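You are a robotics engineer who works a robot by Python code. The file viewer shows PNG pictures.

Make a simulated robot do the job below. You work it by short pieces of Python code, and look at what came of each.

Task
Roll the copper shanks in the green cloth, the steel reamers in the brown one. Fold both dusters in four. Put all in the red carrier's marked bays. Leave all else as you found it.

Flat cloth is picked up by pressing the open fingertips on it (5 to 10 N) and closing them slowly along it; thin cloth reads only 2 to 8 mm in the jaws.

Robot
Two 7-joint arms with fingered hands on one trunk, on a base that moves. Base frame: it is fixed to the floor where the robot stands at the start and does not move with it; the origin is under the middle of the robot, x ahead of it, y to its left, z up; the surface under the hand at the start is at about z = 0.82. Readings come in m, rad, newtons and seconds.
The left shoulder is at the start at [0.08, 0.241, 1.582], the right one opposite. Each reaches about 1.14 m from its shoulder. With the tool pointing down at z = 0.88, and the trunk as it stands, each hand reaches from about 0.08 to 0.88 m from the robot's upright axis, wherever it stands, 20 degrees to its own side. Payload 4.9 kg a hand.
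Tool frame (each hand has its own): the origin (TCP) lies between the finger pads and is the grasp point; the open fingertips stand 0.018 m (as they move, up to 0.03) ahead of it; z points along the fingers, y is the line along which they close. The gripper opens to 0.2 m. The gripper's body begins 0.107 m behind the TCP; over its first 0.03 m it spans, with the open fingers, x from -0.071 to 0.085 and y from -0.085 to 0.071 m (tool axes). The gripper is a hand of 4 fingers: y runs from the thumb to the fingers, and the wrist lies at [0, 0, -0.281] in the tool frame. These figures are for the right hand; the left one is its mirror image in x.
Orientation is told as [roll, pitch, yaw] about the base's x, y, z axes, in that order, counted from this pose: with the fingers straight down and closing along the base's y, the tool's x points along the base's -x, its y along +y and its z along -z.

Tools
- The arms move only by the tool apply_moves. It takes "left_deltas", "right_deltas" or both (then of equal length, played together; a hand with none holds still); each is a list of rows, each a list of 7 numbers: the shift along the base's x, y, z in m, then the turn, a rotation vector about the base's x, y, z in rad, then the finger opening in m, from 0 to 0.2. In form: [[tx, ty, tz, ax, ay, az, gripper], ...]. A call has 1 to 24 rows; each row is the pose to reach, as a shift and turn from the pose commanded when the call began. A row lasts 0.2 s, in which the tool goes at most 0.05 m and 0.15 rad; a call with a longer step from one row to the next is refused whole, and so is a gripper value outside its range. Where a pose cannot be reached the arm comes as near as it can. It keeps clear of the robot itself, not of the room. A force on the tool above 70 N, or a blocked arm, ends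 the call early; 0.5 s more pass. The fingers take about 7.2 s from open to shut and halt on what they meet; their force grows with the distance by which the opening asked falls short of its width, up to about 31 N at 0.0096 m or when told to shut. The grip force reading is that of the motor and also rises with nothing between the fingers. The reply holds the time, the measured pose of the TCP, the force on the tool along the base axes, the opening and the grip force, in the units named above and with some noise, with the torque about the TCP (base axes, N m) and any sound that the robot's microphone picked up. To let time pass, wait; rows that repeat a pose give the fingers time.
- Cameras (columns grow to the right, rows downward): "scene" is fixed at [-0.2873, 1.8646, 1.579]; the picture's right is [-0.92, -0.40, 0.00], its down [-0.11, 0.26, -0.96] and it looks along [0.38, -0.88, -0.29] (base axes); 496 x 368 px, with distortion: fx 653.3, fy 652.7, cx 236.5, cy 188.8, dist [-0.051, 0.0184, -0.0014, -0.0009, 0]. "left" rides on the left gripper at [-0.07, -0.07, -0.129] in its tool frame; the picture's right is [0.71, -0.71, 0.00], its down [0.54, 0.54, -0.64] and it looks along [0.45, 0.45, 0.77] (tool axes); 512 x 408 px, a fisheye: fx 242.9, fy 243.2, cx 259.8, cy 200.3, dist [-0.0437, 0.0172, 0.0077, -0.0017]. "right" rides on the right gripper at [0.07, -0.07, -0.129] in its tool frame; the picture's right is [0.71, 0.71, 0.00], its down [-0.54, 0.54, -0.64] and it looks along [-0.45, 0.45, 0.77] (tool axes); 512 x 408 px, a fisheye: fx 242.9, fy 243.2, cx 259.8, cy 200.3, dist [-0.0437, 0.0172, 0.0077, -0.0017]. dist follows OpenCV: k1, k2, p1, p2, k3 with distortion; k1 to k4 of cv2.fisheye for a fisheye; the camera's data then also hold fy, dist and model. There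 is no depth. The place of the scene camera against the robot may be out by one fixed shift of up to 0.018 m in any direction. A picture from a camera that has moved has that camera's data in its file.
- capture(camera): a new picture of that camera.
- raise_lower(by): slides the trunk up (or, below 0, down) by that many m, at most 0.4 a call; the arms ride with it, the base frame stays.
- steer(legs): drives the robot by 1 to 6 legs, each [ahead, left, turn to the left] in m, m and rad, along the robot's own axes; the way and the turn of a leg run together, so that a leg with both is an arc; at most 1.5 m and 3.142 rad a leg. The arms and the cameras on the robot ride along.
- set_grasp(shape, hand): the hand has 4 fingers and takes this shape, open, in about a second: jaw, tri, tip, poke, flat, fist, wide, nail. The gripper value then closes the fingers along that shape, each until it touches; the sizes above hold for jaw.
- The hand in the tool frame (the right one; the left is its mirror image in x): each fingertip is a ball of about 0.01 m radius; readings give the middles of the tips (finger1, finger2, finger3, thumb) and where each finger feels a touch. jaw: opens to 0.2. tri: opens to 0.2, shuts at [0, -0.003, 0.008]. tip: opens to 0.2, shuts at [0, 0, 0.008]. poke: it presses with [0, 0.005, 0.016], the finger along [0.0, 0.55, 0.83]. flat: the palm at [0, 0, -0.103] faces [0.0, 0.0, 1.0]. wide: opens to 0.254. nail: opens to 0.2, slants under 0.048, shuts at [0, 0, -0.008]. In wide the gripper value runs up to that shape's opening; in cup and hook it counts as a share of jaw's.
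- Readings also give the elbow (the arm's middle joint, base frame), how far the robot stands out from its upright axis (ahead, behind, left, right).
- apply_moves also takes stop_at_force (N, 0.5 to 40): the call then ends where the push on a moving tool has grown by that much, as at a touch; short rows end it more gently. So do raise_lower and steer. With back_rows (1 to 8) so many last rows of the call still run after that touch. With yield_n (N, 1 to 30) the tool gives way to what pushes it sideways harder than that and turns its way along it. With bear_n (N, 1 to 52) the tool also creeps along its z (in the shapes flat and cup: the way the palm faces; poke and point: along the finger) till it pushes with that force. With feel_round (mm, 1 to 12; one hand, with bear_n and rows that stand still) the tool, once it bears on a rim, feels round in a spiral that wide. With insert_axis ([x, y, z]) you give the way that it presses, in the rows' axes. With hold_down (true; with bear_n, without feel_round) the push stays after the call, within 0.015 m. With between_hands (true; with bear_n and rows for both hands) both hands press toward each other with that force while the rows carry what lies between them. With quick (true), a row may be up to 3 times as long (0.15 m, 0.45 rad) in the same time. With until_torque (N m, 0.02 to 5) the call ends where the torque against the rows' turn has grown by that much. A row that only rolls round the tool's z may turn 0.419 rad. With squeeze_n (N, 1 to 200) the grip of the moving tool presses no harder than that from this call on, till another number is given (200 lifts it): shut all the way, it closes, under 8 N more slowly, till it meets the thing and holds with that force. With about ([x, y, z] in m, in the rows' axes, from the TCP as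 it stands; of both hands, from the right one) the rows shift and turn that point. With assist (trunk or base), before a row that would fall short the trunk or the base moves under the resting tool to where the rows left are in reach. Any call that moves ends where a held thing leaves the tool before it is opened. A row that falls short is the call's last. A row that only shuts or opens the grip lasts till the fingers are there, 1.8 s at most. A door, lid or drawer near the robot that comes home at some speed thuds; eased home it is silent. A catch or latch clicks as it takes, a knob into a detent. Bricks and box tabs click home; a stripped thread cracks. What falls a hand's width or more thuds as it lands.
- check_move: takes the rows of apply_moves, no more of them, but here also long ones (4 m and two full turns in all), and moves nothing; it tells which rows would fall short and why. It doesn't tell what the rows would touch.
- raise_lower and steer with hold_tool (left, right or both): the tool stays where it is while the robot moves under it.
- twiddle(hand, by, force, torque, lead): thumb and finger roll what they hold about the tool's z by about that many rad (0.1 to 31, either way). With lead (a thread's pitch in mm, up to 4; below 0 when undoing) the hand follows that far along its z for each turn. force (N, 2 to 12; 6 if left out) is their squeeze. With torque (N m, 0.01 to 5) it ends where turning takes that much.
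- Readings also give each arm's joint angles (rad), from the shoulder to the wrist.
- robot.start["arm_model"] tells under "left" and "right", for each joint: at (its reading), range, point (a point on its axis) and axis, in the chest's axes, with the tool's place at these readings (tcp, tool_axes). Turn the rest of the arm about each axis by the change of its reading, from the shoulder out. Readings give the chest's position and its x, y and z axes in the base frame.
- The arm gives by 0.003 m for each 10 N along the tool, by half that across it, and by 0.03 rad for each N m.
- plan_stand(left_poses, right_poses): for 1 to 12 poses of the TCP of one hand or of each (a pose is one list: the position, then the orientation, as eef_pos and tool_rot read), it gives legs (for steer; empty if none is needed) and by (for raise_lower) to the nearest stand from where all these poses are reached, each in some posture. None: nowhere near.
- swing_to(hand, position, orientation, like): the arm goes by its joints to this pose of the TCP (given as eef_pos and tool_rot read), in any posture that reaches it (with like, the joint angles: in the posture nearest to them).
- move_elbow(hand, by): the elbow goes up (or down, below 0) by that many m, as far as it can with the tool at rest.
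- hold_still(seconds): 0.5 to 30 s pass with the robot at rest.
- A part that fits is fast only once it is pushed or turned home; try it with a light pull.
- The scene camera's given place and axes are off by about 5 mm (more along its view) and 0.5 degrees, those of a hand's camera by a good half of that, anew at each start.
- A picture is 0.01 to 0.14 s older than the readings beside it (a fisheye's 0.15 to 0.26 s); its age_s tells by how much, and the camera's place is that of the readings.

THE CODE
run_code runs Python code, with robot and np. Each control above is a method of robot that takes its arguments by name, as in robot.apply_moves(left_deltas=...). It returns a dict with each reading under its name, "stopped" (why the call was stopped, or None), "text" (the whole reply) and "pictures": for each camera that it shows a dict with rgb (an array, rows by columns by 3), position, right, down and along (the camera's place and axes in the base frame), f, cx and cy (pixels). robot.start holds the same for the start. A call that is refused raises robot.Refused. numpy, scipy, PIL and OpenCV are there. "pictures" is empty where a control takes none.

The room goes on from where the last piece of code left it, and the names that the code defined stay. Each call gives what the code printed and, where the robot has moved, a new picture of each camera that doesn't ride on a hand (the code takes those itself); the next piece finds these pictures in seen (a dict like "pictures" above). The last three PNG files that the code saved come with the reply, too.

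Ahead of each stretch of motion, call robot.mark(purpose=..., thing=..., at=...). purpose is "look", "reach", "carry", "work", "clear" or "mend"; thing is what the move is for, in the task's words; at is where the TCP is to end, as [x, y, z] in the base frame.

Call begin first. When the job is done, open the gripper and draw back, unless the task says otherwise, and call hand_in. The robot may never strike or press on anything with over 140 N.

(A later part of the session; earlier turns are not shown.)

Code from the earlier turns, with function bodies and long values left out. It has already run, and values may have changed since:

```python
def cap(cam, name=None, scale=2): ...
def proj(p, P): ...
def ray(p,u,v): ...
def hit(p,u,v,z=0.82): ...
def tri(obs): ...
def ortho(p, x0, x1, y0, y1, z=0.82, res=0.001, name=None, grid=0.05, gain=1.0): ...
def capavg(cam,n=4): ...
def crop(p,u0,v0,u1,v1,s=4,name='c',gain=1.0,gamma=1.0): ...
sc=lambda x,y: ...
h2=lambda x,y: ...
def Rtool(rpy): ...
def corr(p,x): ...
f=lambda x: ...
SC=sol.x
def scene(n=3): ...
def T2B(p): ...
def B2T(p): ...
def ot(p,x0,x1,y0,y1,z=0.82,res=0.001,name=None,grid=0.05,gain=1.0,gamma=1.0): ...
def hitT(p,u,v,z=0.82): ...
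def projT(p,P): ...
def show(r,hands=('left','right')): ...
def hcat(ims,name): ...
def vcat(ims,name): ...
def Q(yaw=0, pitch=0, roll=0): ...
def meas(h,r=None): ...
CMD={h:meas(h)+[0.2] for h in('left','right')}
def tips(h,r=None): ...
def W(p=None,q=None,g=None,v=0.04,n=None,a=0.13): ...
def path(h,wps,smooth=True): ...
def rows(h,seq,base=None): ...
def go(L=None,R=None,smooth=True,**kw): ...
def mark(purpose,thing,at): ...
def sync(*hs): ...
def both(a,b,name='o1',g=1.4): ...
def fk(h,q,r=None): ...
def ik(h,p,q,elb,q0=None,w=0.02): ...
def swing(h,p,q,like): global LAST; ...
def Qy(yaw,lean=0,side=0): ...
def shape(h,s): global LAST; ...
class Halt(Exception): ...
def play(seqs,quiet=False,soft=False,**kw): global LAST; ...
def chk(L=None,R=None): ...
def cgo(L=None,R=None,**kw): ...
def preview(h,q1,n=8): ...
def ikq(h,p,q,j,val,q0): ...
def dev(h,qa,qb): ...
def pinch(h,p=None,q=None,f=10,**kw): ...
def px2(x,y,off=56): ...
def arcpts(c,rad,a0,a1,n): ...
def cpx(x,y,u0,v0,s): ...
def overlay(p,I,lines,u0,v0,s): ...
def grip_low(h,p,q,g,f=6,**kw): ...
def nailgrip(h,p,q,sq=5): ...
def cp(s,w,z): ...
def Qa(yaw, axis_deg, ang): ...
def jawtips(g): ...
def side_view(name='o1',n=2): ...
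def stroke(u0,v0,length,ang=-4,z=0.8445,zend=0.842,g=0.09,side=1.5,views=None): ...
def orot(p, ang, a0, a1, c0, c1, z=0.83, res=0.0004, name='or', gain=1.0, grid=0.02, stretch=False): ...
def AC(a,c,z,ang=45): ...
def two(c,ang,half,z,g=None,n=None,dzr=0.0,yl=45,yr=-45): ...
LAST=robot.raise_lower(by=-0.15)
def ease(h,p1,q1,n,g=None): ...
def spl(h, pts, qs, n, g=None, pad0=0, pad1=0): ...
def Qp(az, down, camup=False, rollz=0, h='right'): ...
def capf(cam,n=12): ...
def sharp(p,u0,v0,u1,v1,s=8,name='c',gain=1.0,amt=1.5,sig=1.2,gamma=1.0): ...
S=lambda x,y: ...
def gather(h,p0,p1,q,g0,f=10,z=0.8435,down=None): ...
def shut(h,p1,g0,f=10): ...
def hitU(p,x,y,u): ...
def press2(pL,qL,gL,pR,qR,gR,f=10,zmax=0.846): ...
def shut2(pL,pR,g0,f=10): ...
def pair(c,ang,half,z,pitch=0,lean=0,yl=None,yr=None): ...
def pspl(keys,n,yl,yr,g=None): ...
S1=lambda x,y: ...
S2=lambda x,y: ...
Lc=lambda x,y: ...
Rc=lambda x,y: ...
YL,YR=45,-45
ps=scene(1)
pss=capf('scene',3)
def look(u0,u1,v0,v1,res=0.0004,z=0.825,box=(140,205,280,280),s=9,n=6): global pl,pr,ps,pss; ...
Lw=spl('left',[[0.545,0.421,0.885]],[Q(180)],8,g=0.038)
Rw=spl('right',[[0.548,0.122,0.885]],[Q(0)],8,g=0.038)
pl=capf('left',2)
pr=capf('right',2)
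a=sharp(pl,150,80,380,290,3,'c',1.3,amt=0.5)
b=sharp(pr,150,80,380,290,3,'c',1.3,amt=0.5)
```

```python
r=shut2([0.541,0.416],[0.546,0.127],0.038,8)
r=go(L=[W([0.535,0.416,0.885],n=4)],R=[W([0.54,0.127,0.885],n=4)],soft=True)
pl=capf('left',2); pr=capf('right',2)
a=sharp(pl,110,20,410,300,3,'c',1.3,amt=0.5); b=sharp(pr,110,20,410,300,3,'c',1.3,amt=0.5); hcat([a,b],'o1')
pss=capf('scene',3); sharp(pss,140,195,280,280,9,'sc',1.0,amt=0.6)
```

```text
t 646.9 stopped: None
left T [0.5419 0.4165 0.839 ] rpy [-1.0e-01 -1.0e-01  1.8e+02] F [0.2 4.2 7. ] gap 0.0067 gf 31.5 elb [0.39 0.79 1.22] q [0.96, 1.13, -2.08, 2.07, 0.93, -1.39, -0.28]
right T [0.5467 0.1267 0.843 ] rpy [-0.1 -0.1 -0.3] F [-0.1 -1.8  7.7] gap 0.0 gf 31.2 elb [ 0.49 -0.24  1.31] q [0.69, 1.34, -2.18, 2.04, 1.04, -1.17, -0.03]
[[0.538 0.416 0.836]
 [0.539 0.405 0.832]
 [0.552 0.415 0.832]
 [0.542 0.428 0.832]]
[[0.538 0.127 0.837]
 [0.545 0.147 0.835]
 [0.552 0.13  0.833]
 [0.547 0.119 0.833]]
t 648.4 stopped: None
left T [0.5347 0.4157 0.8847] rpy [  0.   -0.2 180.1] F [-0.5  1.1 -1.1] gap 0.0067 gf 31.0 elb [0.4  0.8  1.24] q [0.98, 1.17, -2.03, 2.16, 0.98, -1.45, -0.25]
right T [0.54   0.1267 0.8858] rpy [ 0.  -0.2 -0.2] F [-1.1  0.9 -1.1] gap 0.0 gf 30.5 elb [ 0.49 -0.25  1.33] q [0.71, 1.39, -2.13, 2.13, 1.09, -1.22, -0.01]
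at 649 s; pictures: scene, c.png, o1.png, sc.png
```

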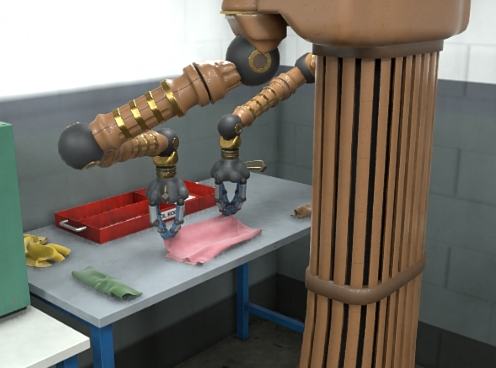

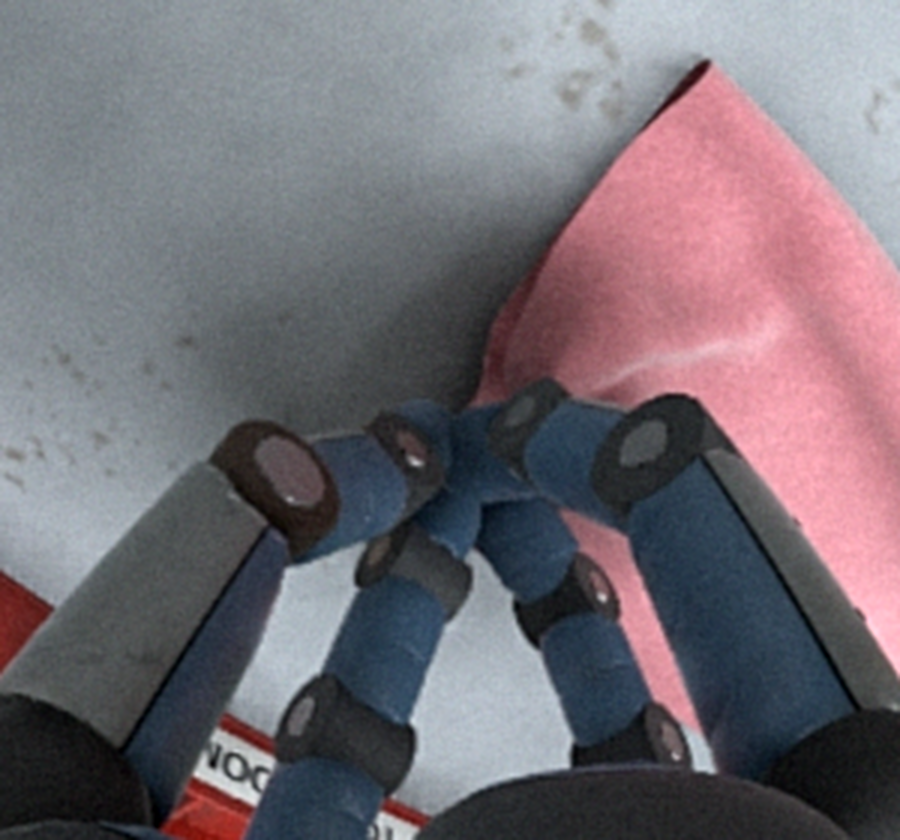

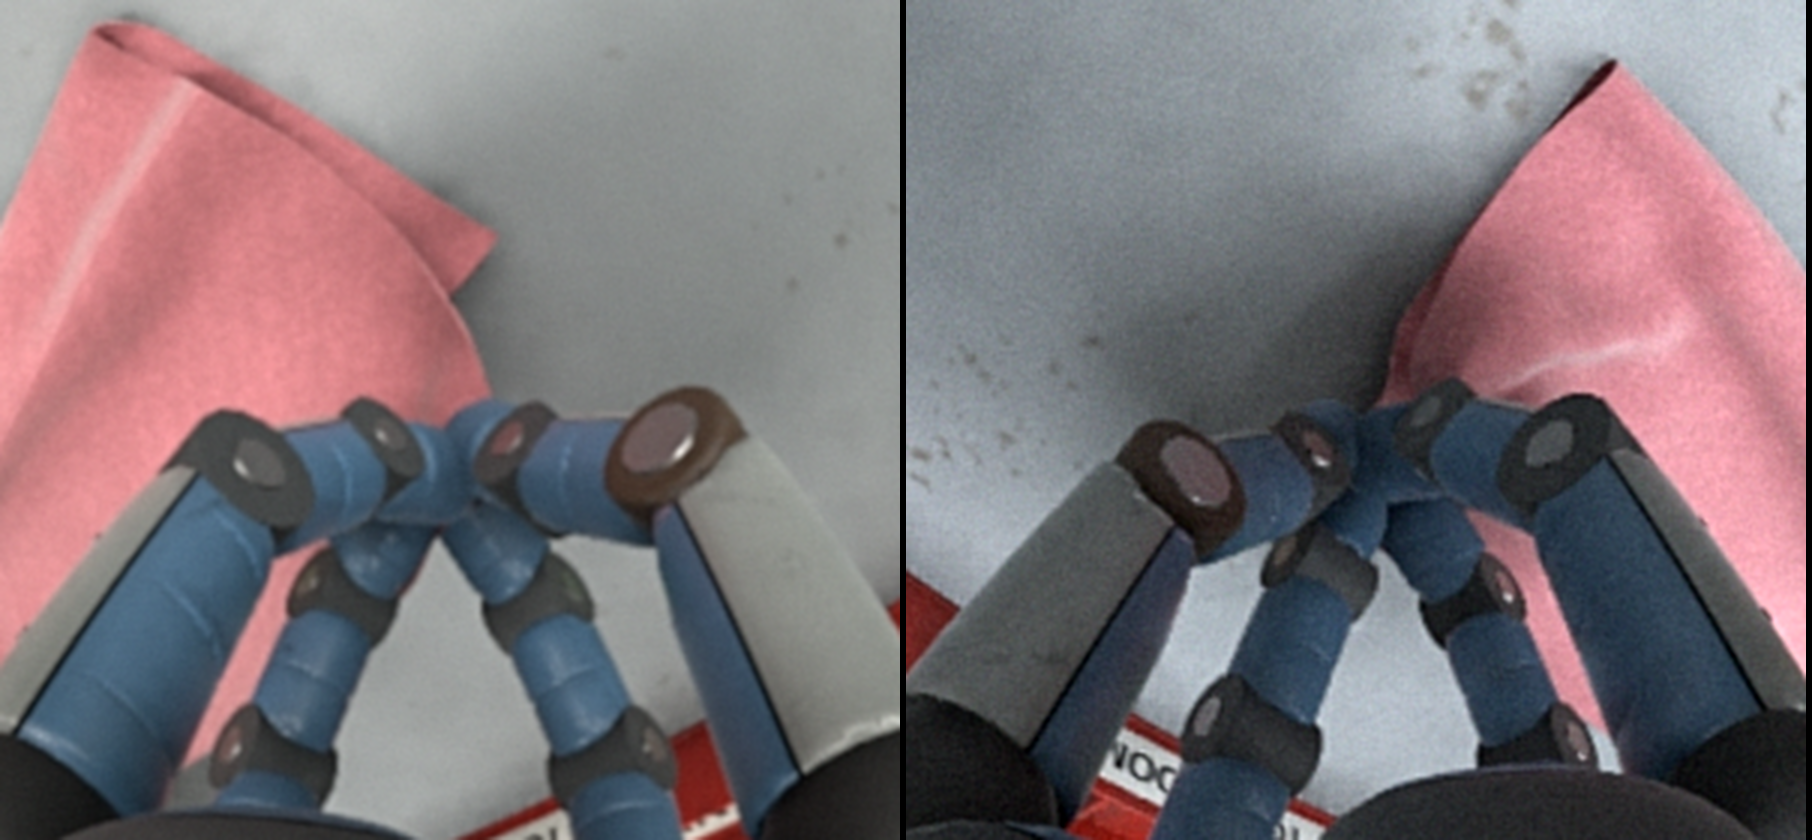

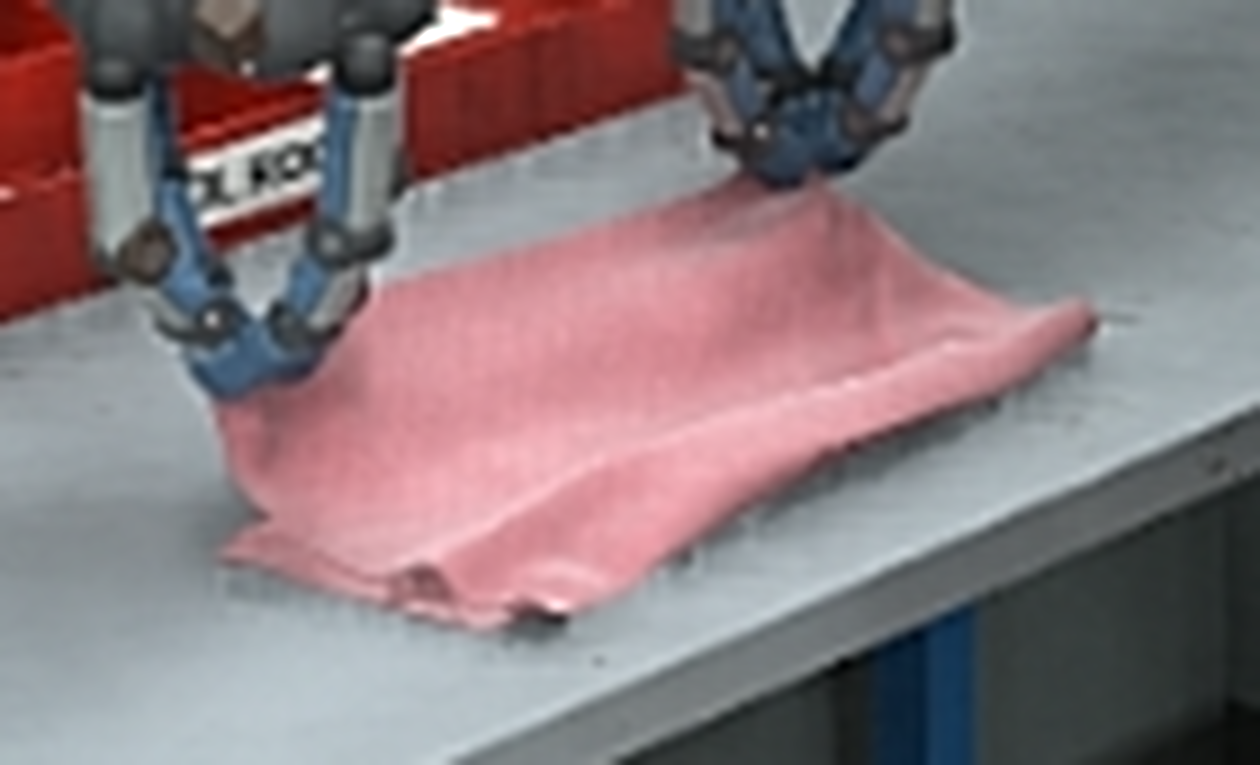

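```python
Lw=spl('left',[[0.49,0.42,0.95],[0.43,0.425,0.985]],[Q(182,5),Q(185,12)],9); Rw=spl('right',[[0.51,0.128,0.935],[0.465,0.133,0.965]],[Q(2,5),Q(5,12)],9)
r=cgo(Lw,Rw,smooth=False,soft=True)
pl=capf('left',1); pr=capf('right',1)
a=sharp(pl,110,20,410,300,3,'c',1.3,amt=0.3); b=sharp(pr,110,20,410,300,3,'c',1.3,amt=0.3); hcat([a,b],'o1')
pss=capf('scene',2); sharp(pss,140,165,280,280,9,'sc',1.0,amt=0.5)
```

```text
['every row is in reach']
t 651.4 stopped: None
left T [0.4296 0.4253 0.9847] rpy [ -1. -12. 185.] F [-0.2 -1.3 -1.3] gap 0.0067 gf 30.8 elb [0.38 0.83 1.26] q [1.05, 1.22, -1.92, 2.4, 1.28, -1.64, -0.07]
right T [0.4656 0.133  0.9659] rpy [ 1.3 11.9  5.4] F [0.5 2.1 0. ] gap 0.0 gf 31.1 elb [ 0.49 -0.26  1.37] q [0.73, 1.47, -2.02, 2.26, 1.41, -1.3, -0.12]
at 652 s; pictures: scene, c.png, o1.png, sc.png
```

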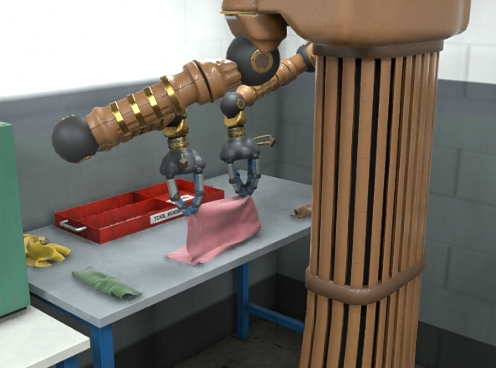

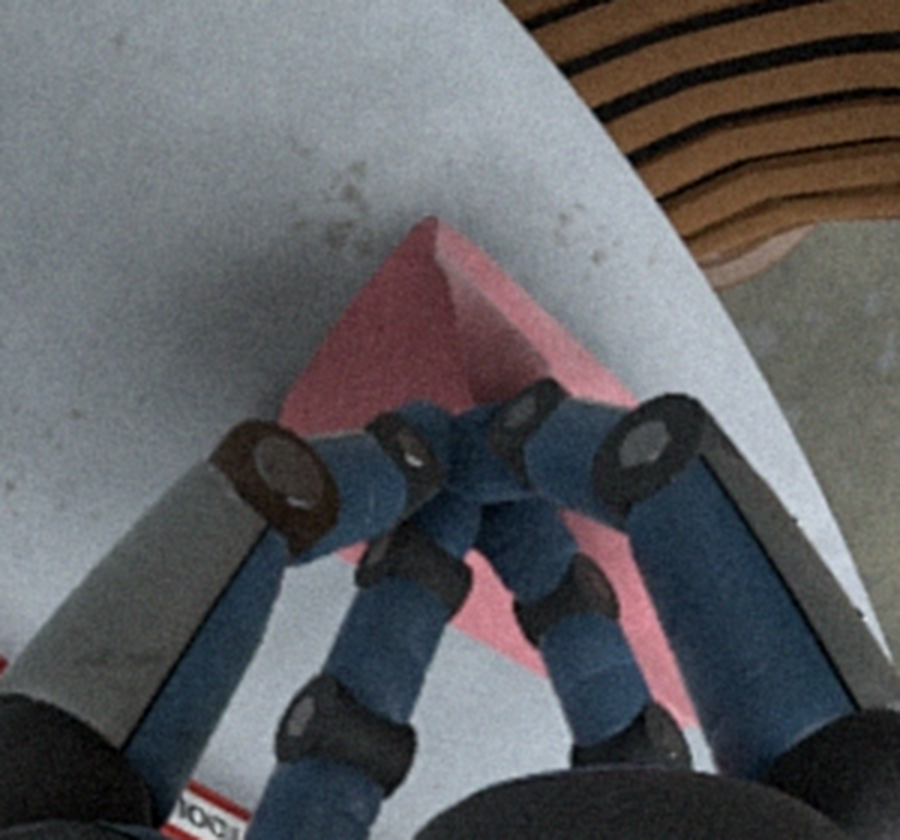

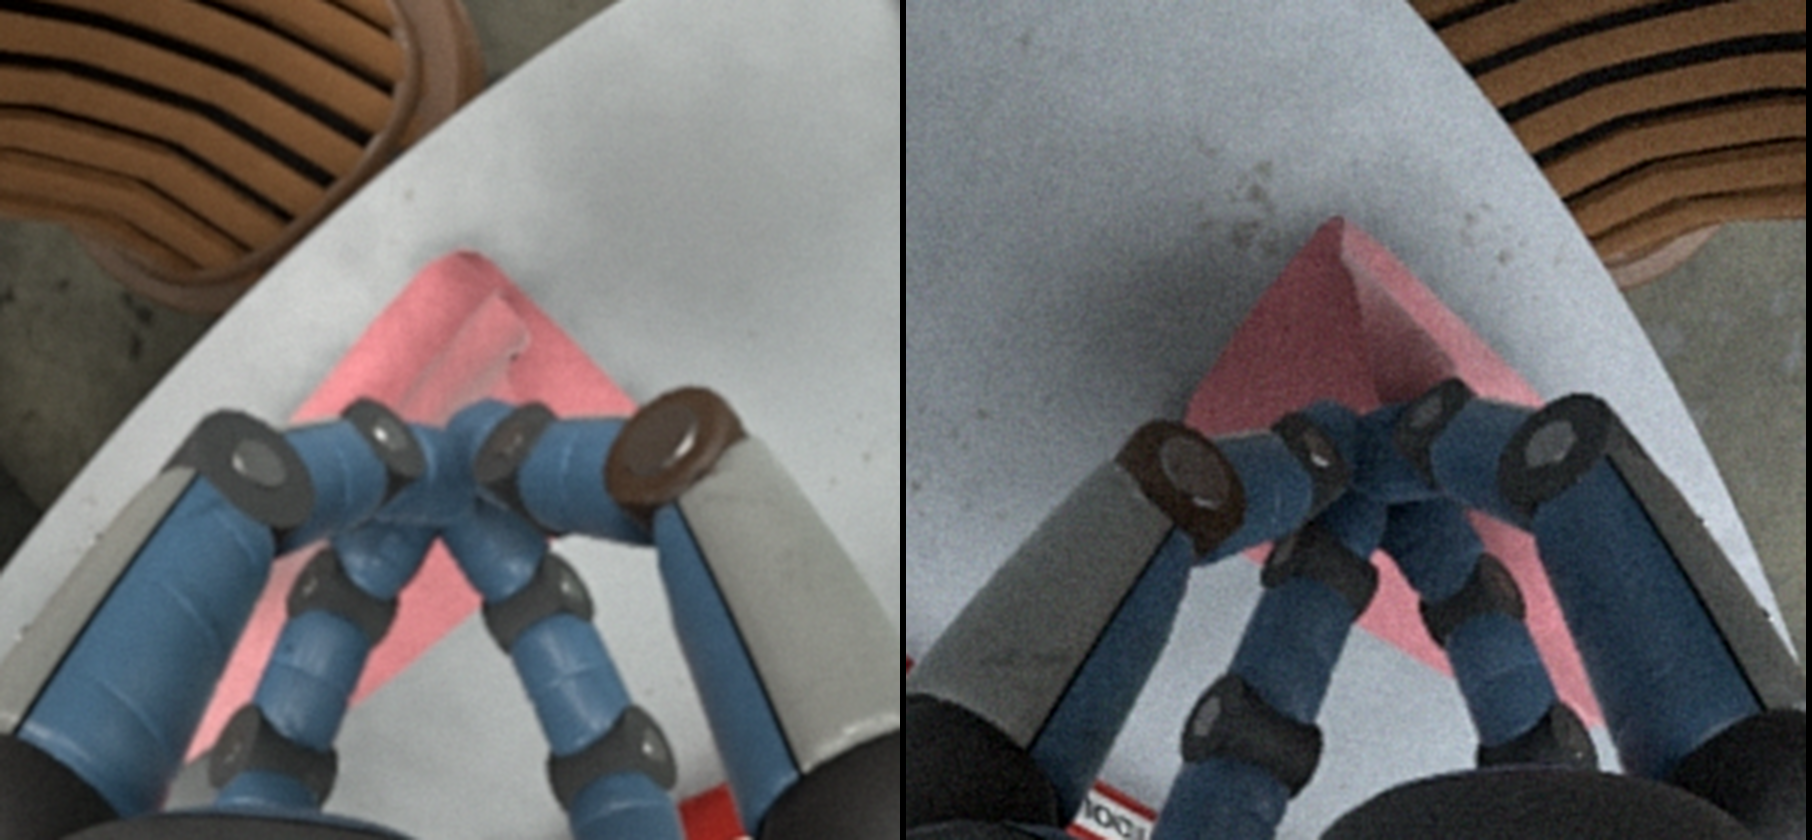

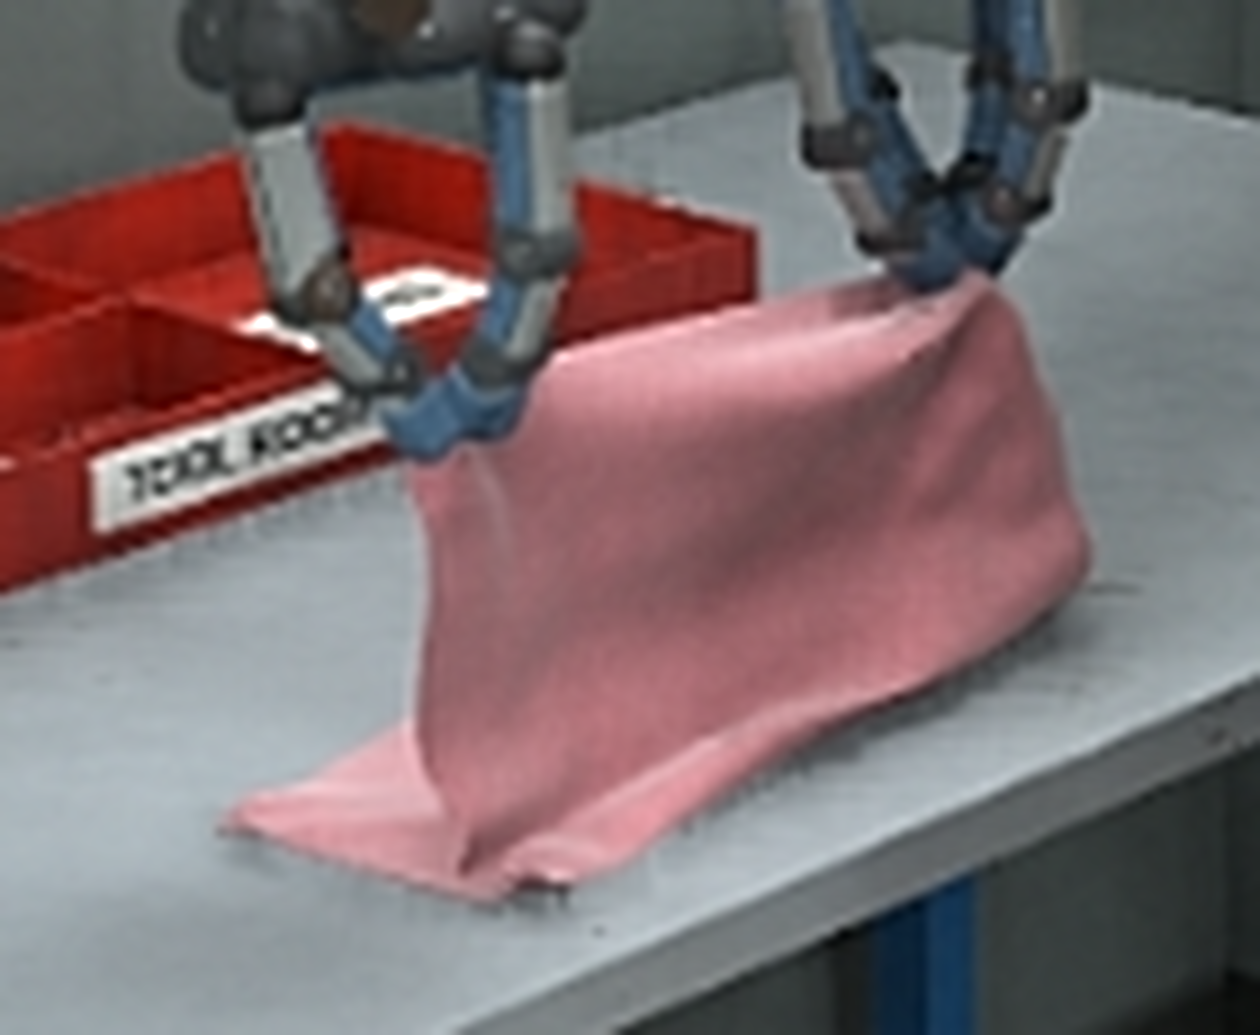

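```python
import inspect
show(LAST) if 'r' in inspect.signature(show).parameters else None
print(CMD)
```

```text
t 651.4 stopped: None
left T [0.4296 0.4253 0.9847] rpy [ -1. -12. 185.] F [-0.2 -1.3 -1.3] gap 0.0067 gf 30.8 elb [0.38 0.83 1.26] q [1.05, 1.22, -1.92, 2.4, 1.28, -1.64, -0.07]
right T [0.4656 0.133  0.9659] rpy [ 1.3 11.9  5.4] F [0.5 2.1 0. ] gap 0.0 gf 31.1 elb [ 0.49 -0.26  1.37] q [0.73, 1.47, -2.02, 2.26, 1.41, -1.3, -0.12]
{'left': [array([0.43 , 0.425, 0.985]), Rotation.from_matrix(array([[-9.74425454e-01,  8.52511807e-02,  2.07911691e-01],
                            [-8.71557427e-02, -9.96194698e-01,  1.73472348e-18],
                            [ 2.07120524e-01, -1.81206978e-02,  9.78147601e-01]])), 0.0], 'right': [array([0.465, 0.133, 0.965]), Rotation.from_matrix(array([[ 9.74425454e-01, -8.52511807e-02,  2.07911691e-01],
                            [ 8.71557427e-02,  9.96194698e-01, -1.73472348e-18],
                            [-2.07120524e-01,  1.81206978e-02,  9.78147601e-01]])), 0.0]}
at 652 s; pictures: none, as the robot has not moved
```

```python
look(0.33,0.73,0.0,0.6,box=(120,150,300,290),s=6)
```

```text
at 652 s; pictures: sc.png
```

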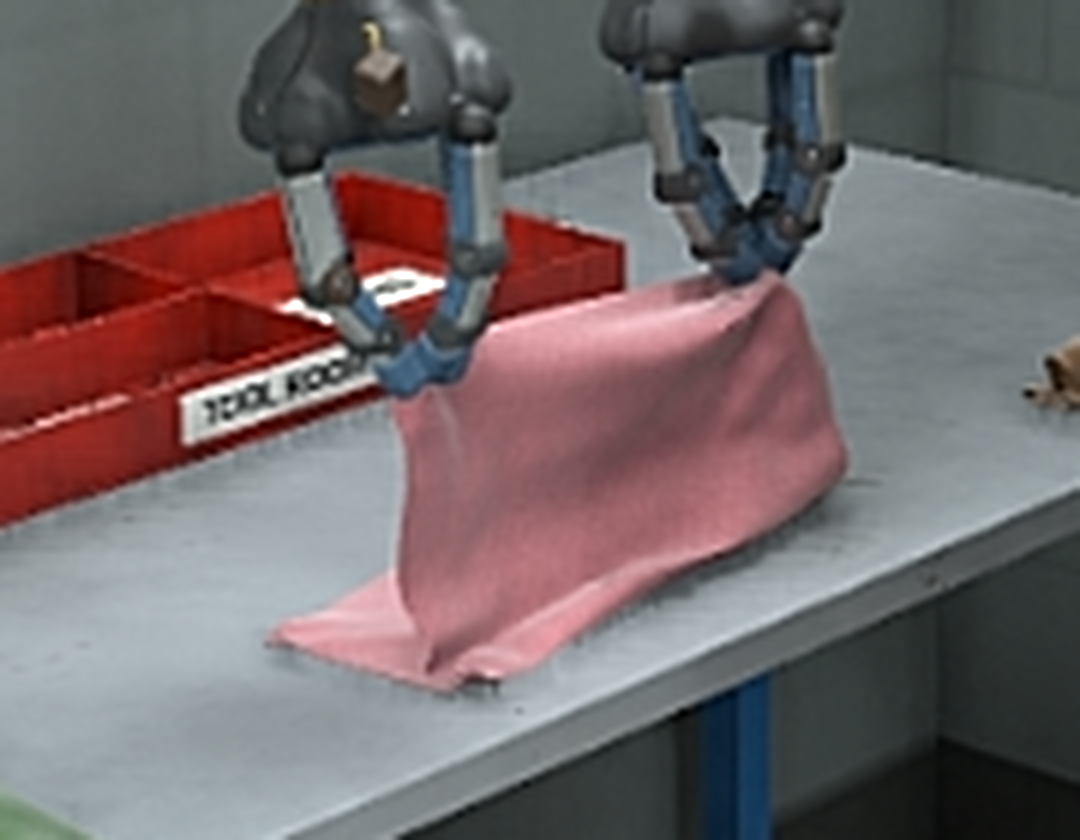

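```python
pl=capf('left',3); pr=capf('right',3)
a=sharp(pl,0,0,512,408,2,'l'); b=sharp(pr,0,0,512,408,2,'r')
print(type(a))
```

```text
<class 'PIL.Image.Image'>
at 652 s; pictures: l.png, r.png
```

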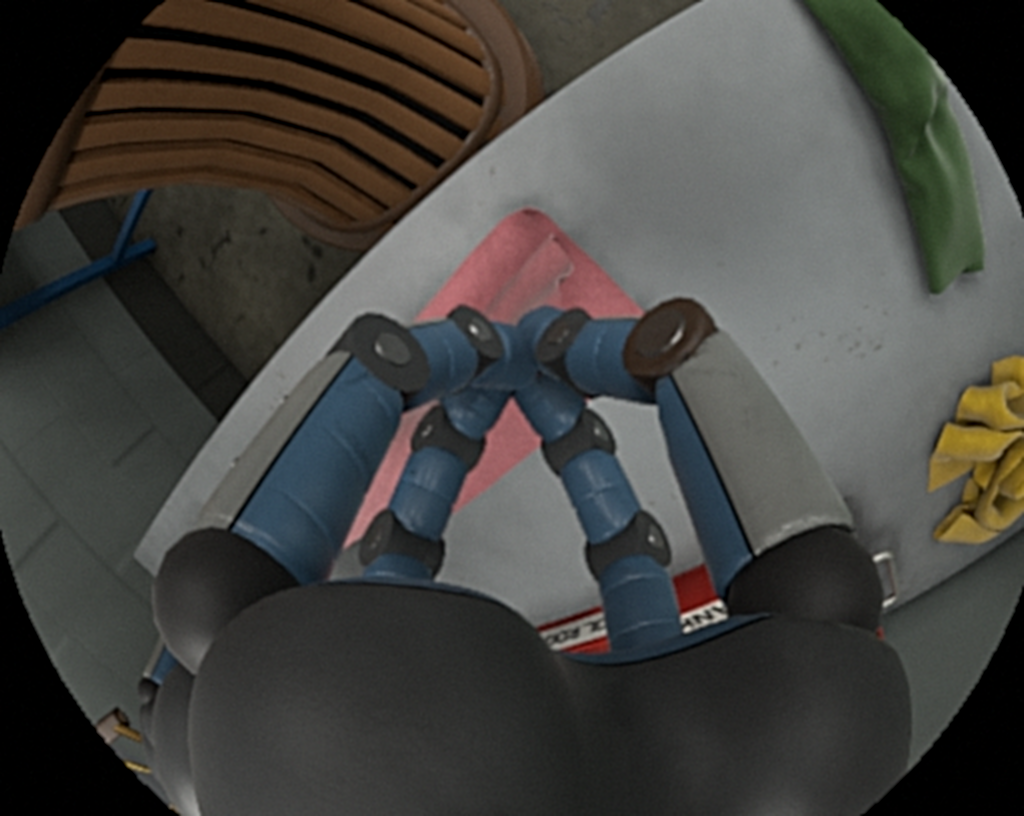

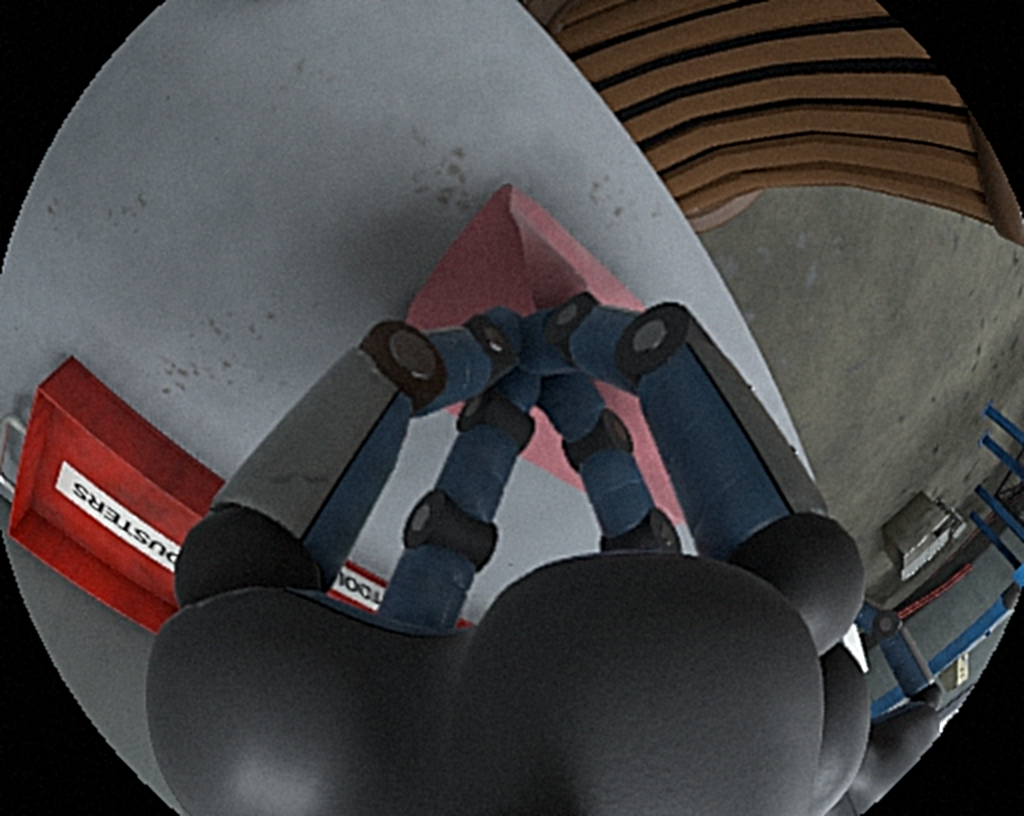

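```python
ps=scene(6)
print(tri([(ps,260.8,228.3),(pr,254,93)]) if False else '')
```

```text
at 652 s; pictures: none, as the robot has not moved
```

```python
print(tri([(ps,260.8,228.3),(pr,254,93)]))
for xy in [(410,300),(450,412),(520,452),(590,492),(680,525),(640,305)]:
    print(xy, hitT(pr,xy[0]/2,xy[1]/2,0.823).round(3))
print('left')
for xy in [(530,210),(640,315),(560,435),(455,515),(345,550),(420,315)]:
    print(xy, hitT(pl,xy[0]/2,xy[1]/2,0.823).round(3))
sharp(pr,180,80,360,280,5,'r',gain=1.8)
```

```text
(array([ 0.4355205 , -0.02842304,  0.836955  ]), [array([0.1, 0.1]), array([-0.,  0.])])
(410, 300) [0.513 0.119 0.823]
(450, 412) [0.553 0.196 0.823]
(520, 452) [0.542 0.259 0.823]
(590, 492) [0.53  0.336 0.823]
(680, 525) [0.495 0.45  0.823]
(640, 305) [0.407 0.225 0.823]
left
(530, 210) [0.394 0.433 0.823]
(640, 315) [0.492 0.448 0.823]
(560, 435) [0.537 0.347 0.823]
(455, 515) [0.555 0.216 0.823]
(345, 550) [0.532 0.064 0.823]
(420, 315) [0.402 0.327 0.823]
at 652 s; pictures: r.png
```

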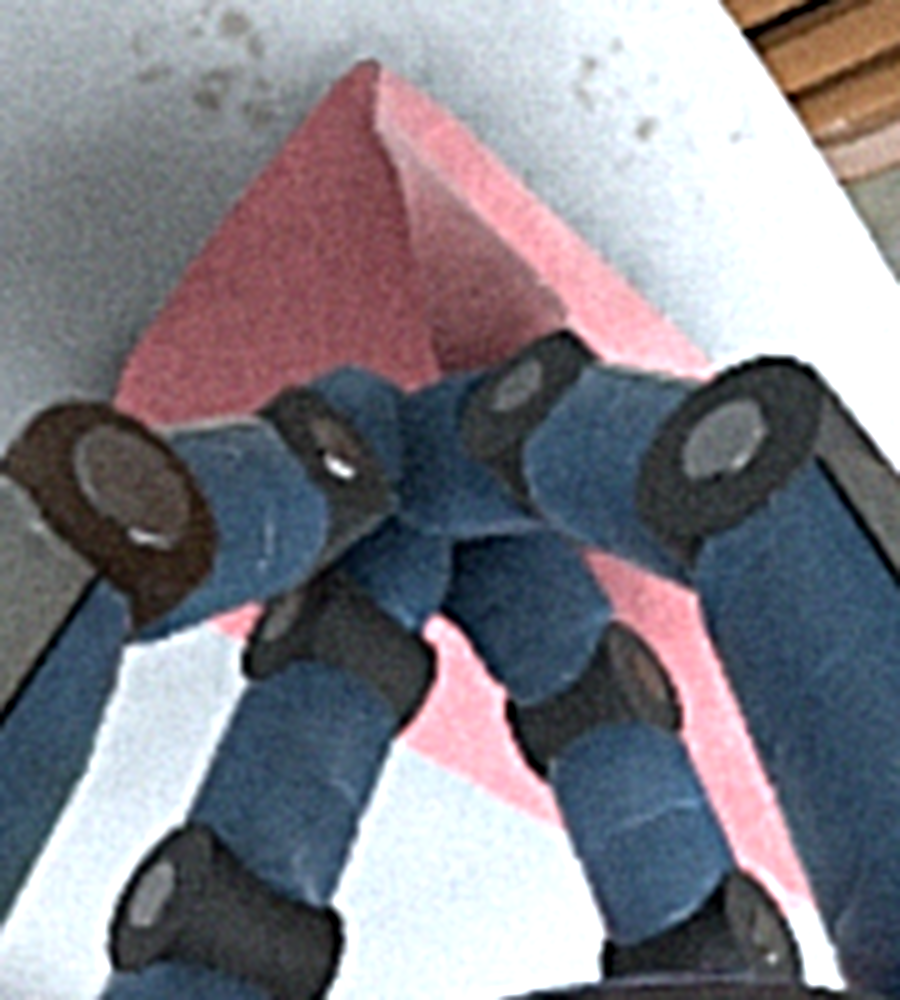

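```python
def qd(q):
    return (q.as_euler('xyz',degrees=True)).round(1)
o=pair((0.448,0.279),7,0.147,0.975,12,0,178,-2)
print(o)
import dis
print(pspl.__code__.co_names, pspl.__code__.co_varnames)
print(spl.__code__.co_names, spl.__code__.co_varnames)
```

```text
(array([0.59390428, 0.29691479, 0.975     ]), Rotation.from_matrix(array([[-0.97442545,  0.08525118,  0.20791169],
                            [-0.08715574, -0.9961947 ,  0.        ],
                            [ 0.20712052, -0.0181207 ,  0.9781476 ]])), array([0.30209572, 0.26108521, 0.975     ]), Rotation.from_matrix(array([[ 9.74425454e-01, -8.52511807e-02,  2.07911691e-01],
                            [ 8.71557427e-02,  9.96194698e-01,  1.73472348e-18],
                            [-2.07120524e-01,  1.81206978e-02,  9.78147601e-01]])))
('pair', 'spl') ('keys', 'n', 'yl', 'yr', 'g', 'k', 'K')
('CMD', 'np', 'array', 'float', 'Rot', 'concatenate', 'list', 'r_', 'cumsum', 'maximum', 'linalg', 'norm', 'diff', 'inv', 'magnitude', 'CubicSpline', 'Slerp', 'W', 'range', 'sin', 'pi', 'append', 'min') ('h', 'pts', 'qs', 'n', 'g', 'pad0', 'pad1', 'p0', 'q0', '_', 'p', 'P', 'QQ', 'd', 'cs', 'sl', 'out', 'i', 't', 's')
at 652 s; pictures: none, as the robot has not moved
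```

```python
mark('mend','pink duster: lift and re-lay it square',(0.69,0.435,1.165))
keys=[((0.50,0.283),95,0.146,1.08,10,0),((0.59,0.29),91,0.145,1.165,4,0),((0.69,0.29),90,0.145,1.165,0,0)]
Lr,Rr=pspl(keys,16,90,-90,g=0)
r=cgo(Lr,Rr,smooth=False)
ps=scene(2)
sharp(ps,80,60,300,290,4,'sc')
```

```text
['every row is in reach']
t 655.2 stopped: None
left T [0.6894 0.4349 1.1647] rpy [  0.    0.  180.3] F [-0.2  0.4 -0.1] gap 0.0067 gf 30.9 elb [0.47 0.79 1.41] q [0.83, 1.51, -1.5, 1.97, 1.54, -1.66, -0.43]
right T [0.69   0.1448 1.1649] rpy [0.1 0.  0.3] F [-1.4 -0.2  0.3] gap 0.0 gf 31.1 elb [ 0.52 -0.23  1.5 ] q [0.65, 1.72, -1.66, 1.92, 1.67, -1.44, -0.32]
at 655 s; pictures: scene, sc.png
```

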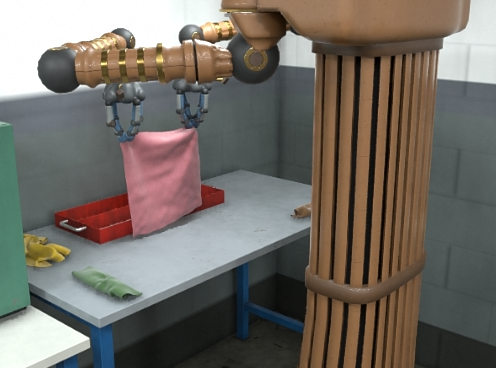

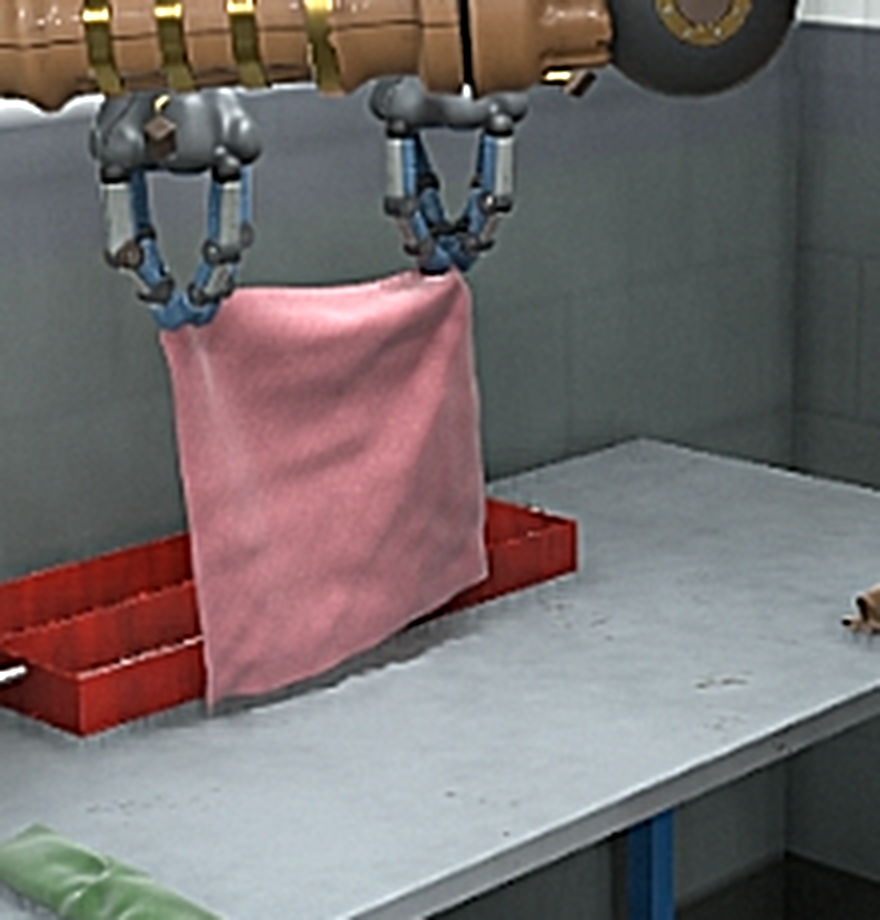

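```python
for nm,(x,y) in dict(BL=(210,712),BR=(487,577),TL=(163,330),TR=(465,278),mid=(340,665),mid2=(410,622)).items():
    print(nm,[hitU(ps,80+x/4,60+y/4,u).round(3) for u in (0.67,0.69,0.71)])
pl=capf('left',2); pr=capf('right',2)
hc=hcat([sharp(pl,130,60,400,330,3,'l',gain=1.3),sharp(pr,110,60,380,330,3,'r',gain=1.5)],'h') if False else None
sharp(pl,130,60,400,330,3,'l',gain=1.3);sharp(pr,110,60,380,330,3,'r',gain=1.5)
```

```text
BL [array([0.67 , 0.441, 0.838]), array([0.69 , 0.425, 0.828]), array([0.71 , 0.408, 0.818])]
BR [array([0.67 , 0.126, 0.872]), array([0.69 , 0.106, 0.862]), array([0.71 , 0.085, 0.853])]
TL [array([0.67 , 0.468, 1.149]), array([0.69 , 0.452, 1.144]), array([0.71 , 0.436, 1.138])]
TR [array([0.67 , 0.147, 1.139]), array([0.69 , 0.127, 1.133]), array([0.71 , 0.107, 1.127])]
mid [array([0.67 , 0.302, 0.839]), array([0.69 , 0.283, 0.829]), array([0.71 , 0.265, 0.819])]
mid2 [array([0.67 , 0.221, 0.855]), array([0.69 , 0.201, 0.845]), array([0.71 , 0.182, 0.836])]
at 657 s; pictures: l.png, r.png
```

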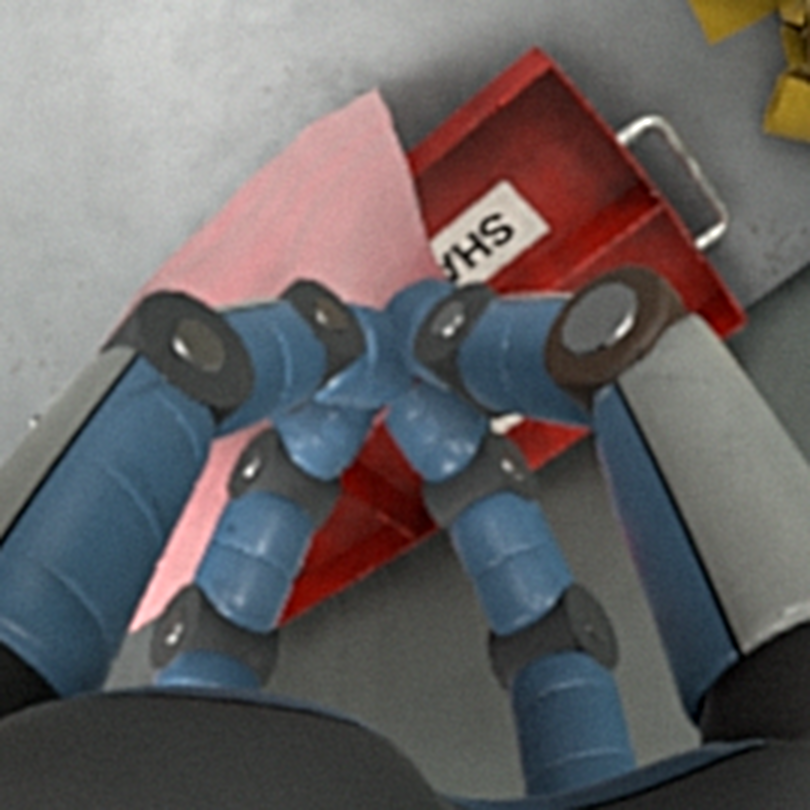

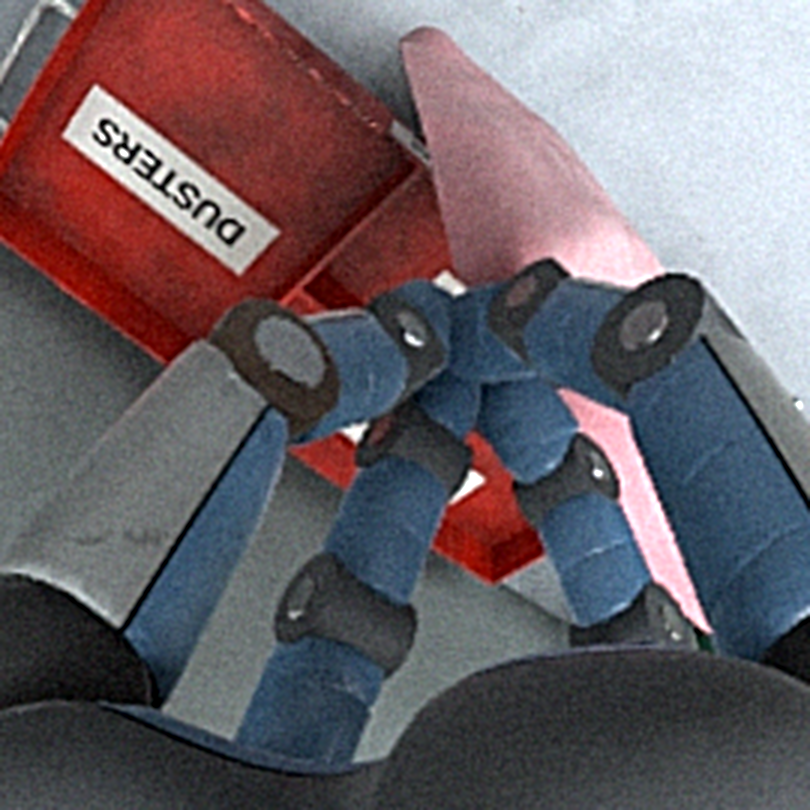

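```python
mark('work','pink duster: lay the lower half',(0.39,0.435,0.925))
pL=[(0.655,0.435,1.152),(0.595,0.435,1.112),(0.52,0.435,1.04),(0.44,0.435,0.962),(0.39,0.435,0.925)]
pR=[(0.655,0.146,1.128),(0.595,0.147,1.08),(0.525,0.147,1.01),(0.455,0.147,0.942),(0.417,0.147,0.915)]
pit=[0,2,5,8,10]
Lr=spl('left',pL,[Q(180,p) for p in pit],20,g=0)
Rr=spl('right',pR,[Q(0,p) for p in pit],20,g=0)
r=cgo(Lr,Rr,smooth=False)
ps=scene(3)
sharp(ps,120,170,300,290,6,'sc')
pl=capf('left',3); pr=capf('right',3)
a=ot(pl,0.36,0.76,0.05,0.53,0.823,0.0006,grid=0.05,gain=1.3); b=ot(pr,0.36,0.76,0.05,0.53,0.823,0.0006,grid=0.05,gain=1.6)
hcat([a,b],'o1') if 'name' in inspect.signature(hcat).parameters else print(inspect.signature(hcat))
```

```text
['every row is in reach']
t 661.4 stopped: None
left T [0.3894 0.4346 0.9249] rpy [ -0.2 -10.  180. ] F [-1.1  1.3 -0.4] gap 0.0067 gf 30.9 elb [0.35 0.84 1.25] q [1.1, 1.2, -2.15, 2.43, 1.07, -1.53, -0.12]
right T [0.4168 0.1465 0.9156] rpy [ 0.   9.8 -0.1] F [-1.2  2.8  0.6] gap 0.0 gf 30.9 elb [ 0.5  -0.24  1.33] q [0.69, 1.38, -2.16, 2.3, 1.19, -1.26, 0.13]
at 661 s; pictures: scene, sc.png, o1.png
```

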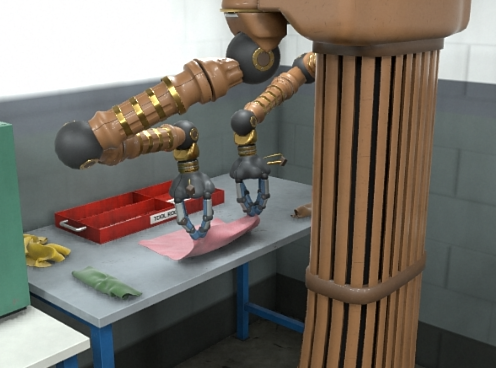

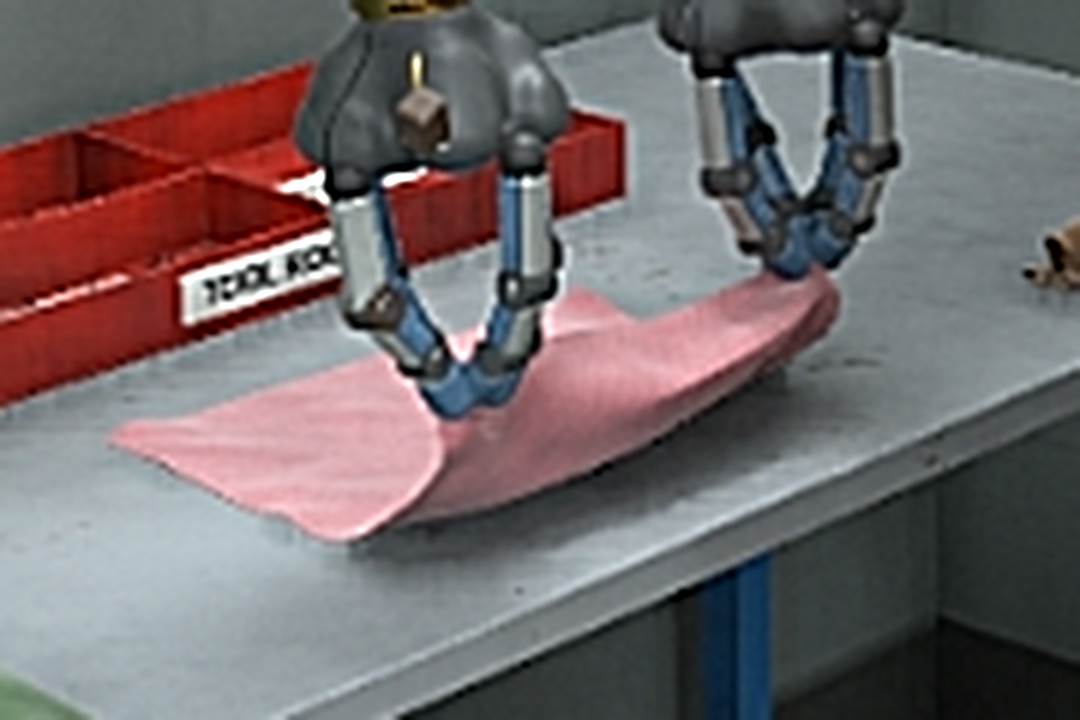

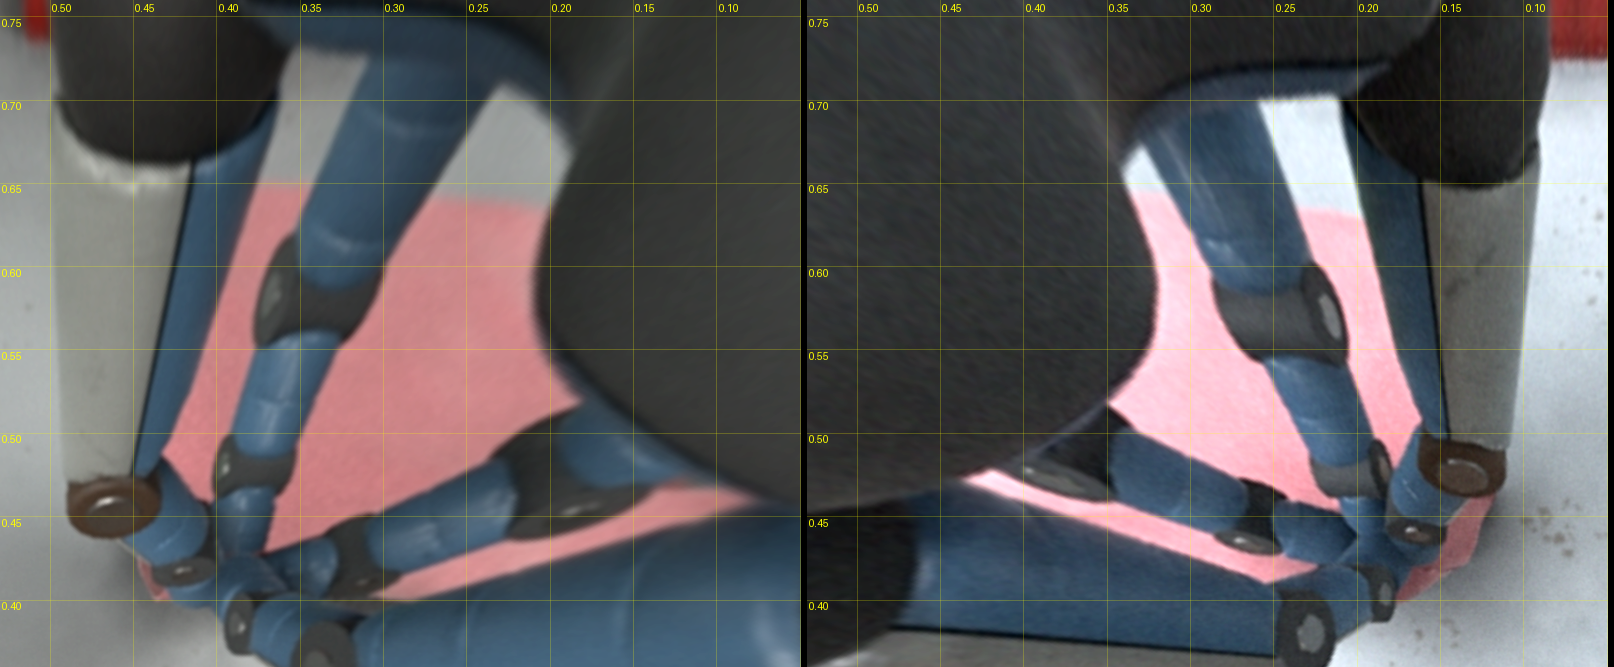

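```python
for nm,(x,y) in dict(BL=(110,440),BR=(580,288),Ledge=(280,520),Ledge2=(345,540),Redge=(640,322),far=(380,355),far2=(200,415)).items():
    print(nm,hitT(ps,120+x/6,170+y/6,0.823).round(3),hitT(ps,120+x/6,170+y/6,0.828).round(3))
```

```text
BL [0.651 0.434 0.823] [0.641 0.443 0.828]
BR [0.628 0.096 0.823] [0.618 0.107 0.828]
Ledge [0.505 0.45  0.823] [0.497 0.458 0.828]
Ledge2 [0.463 0.446 0.823] [0.455 0.454 0.828]
Redge [0.563 0.117 0.823] [0.554 0.127 0.828]
far [0.636 0.252 0.823] [0.626 0.261 0.828]
far2 [0.642 0.379 0.823] [0.633 0.388 0.828]
at 661 s; pictures: none, as the robot has not moved
```

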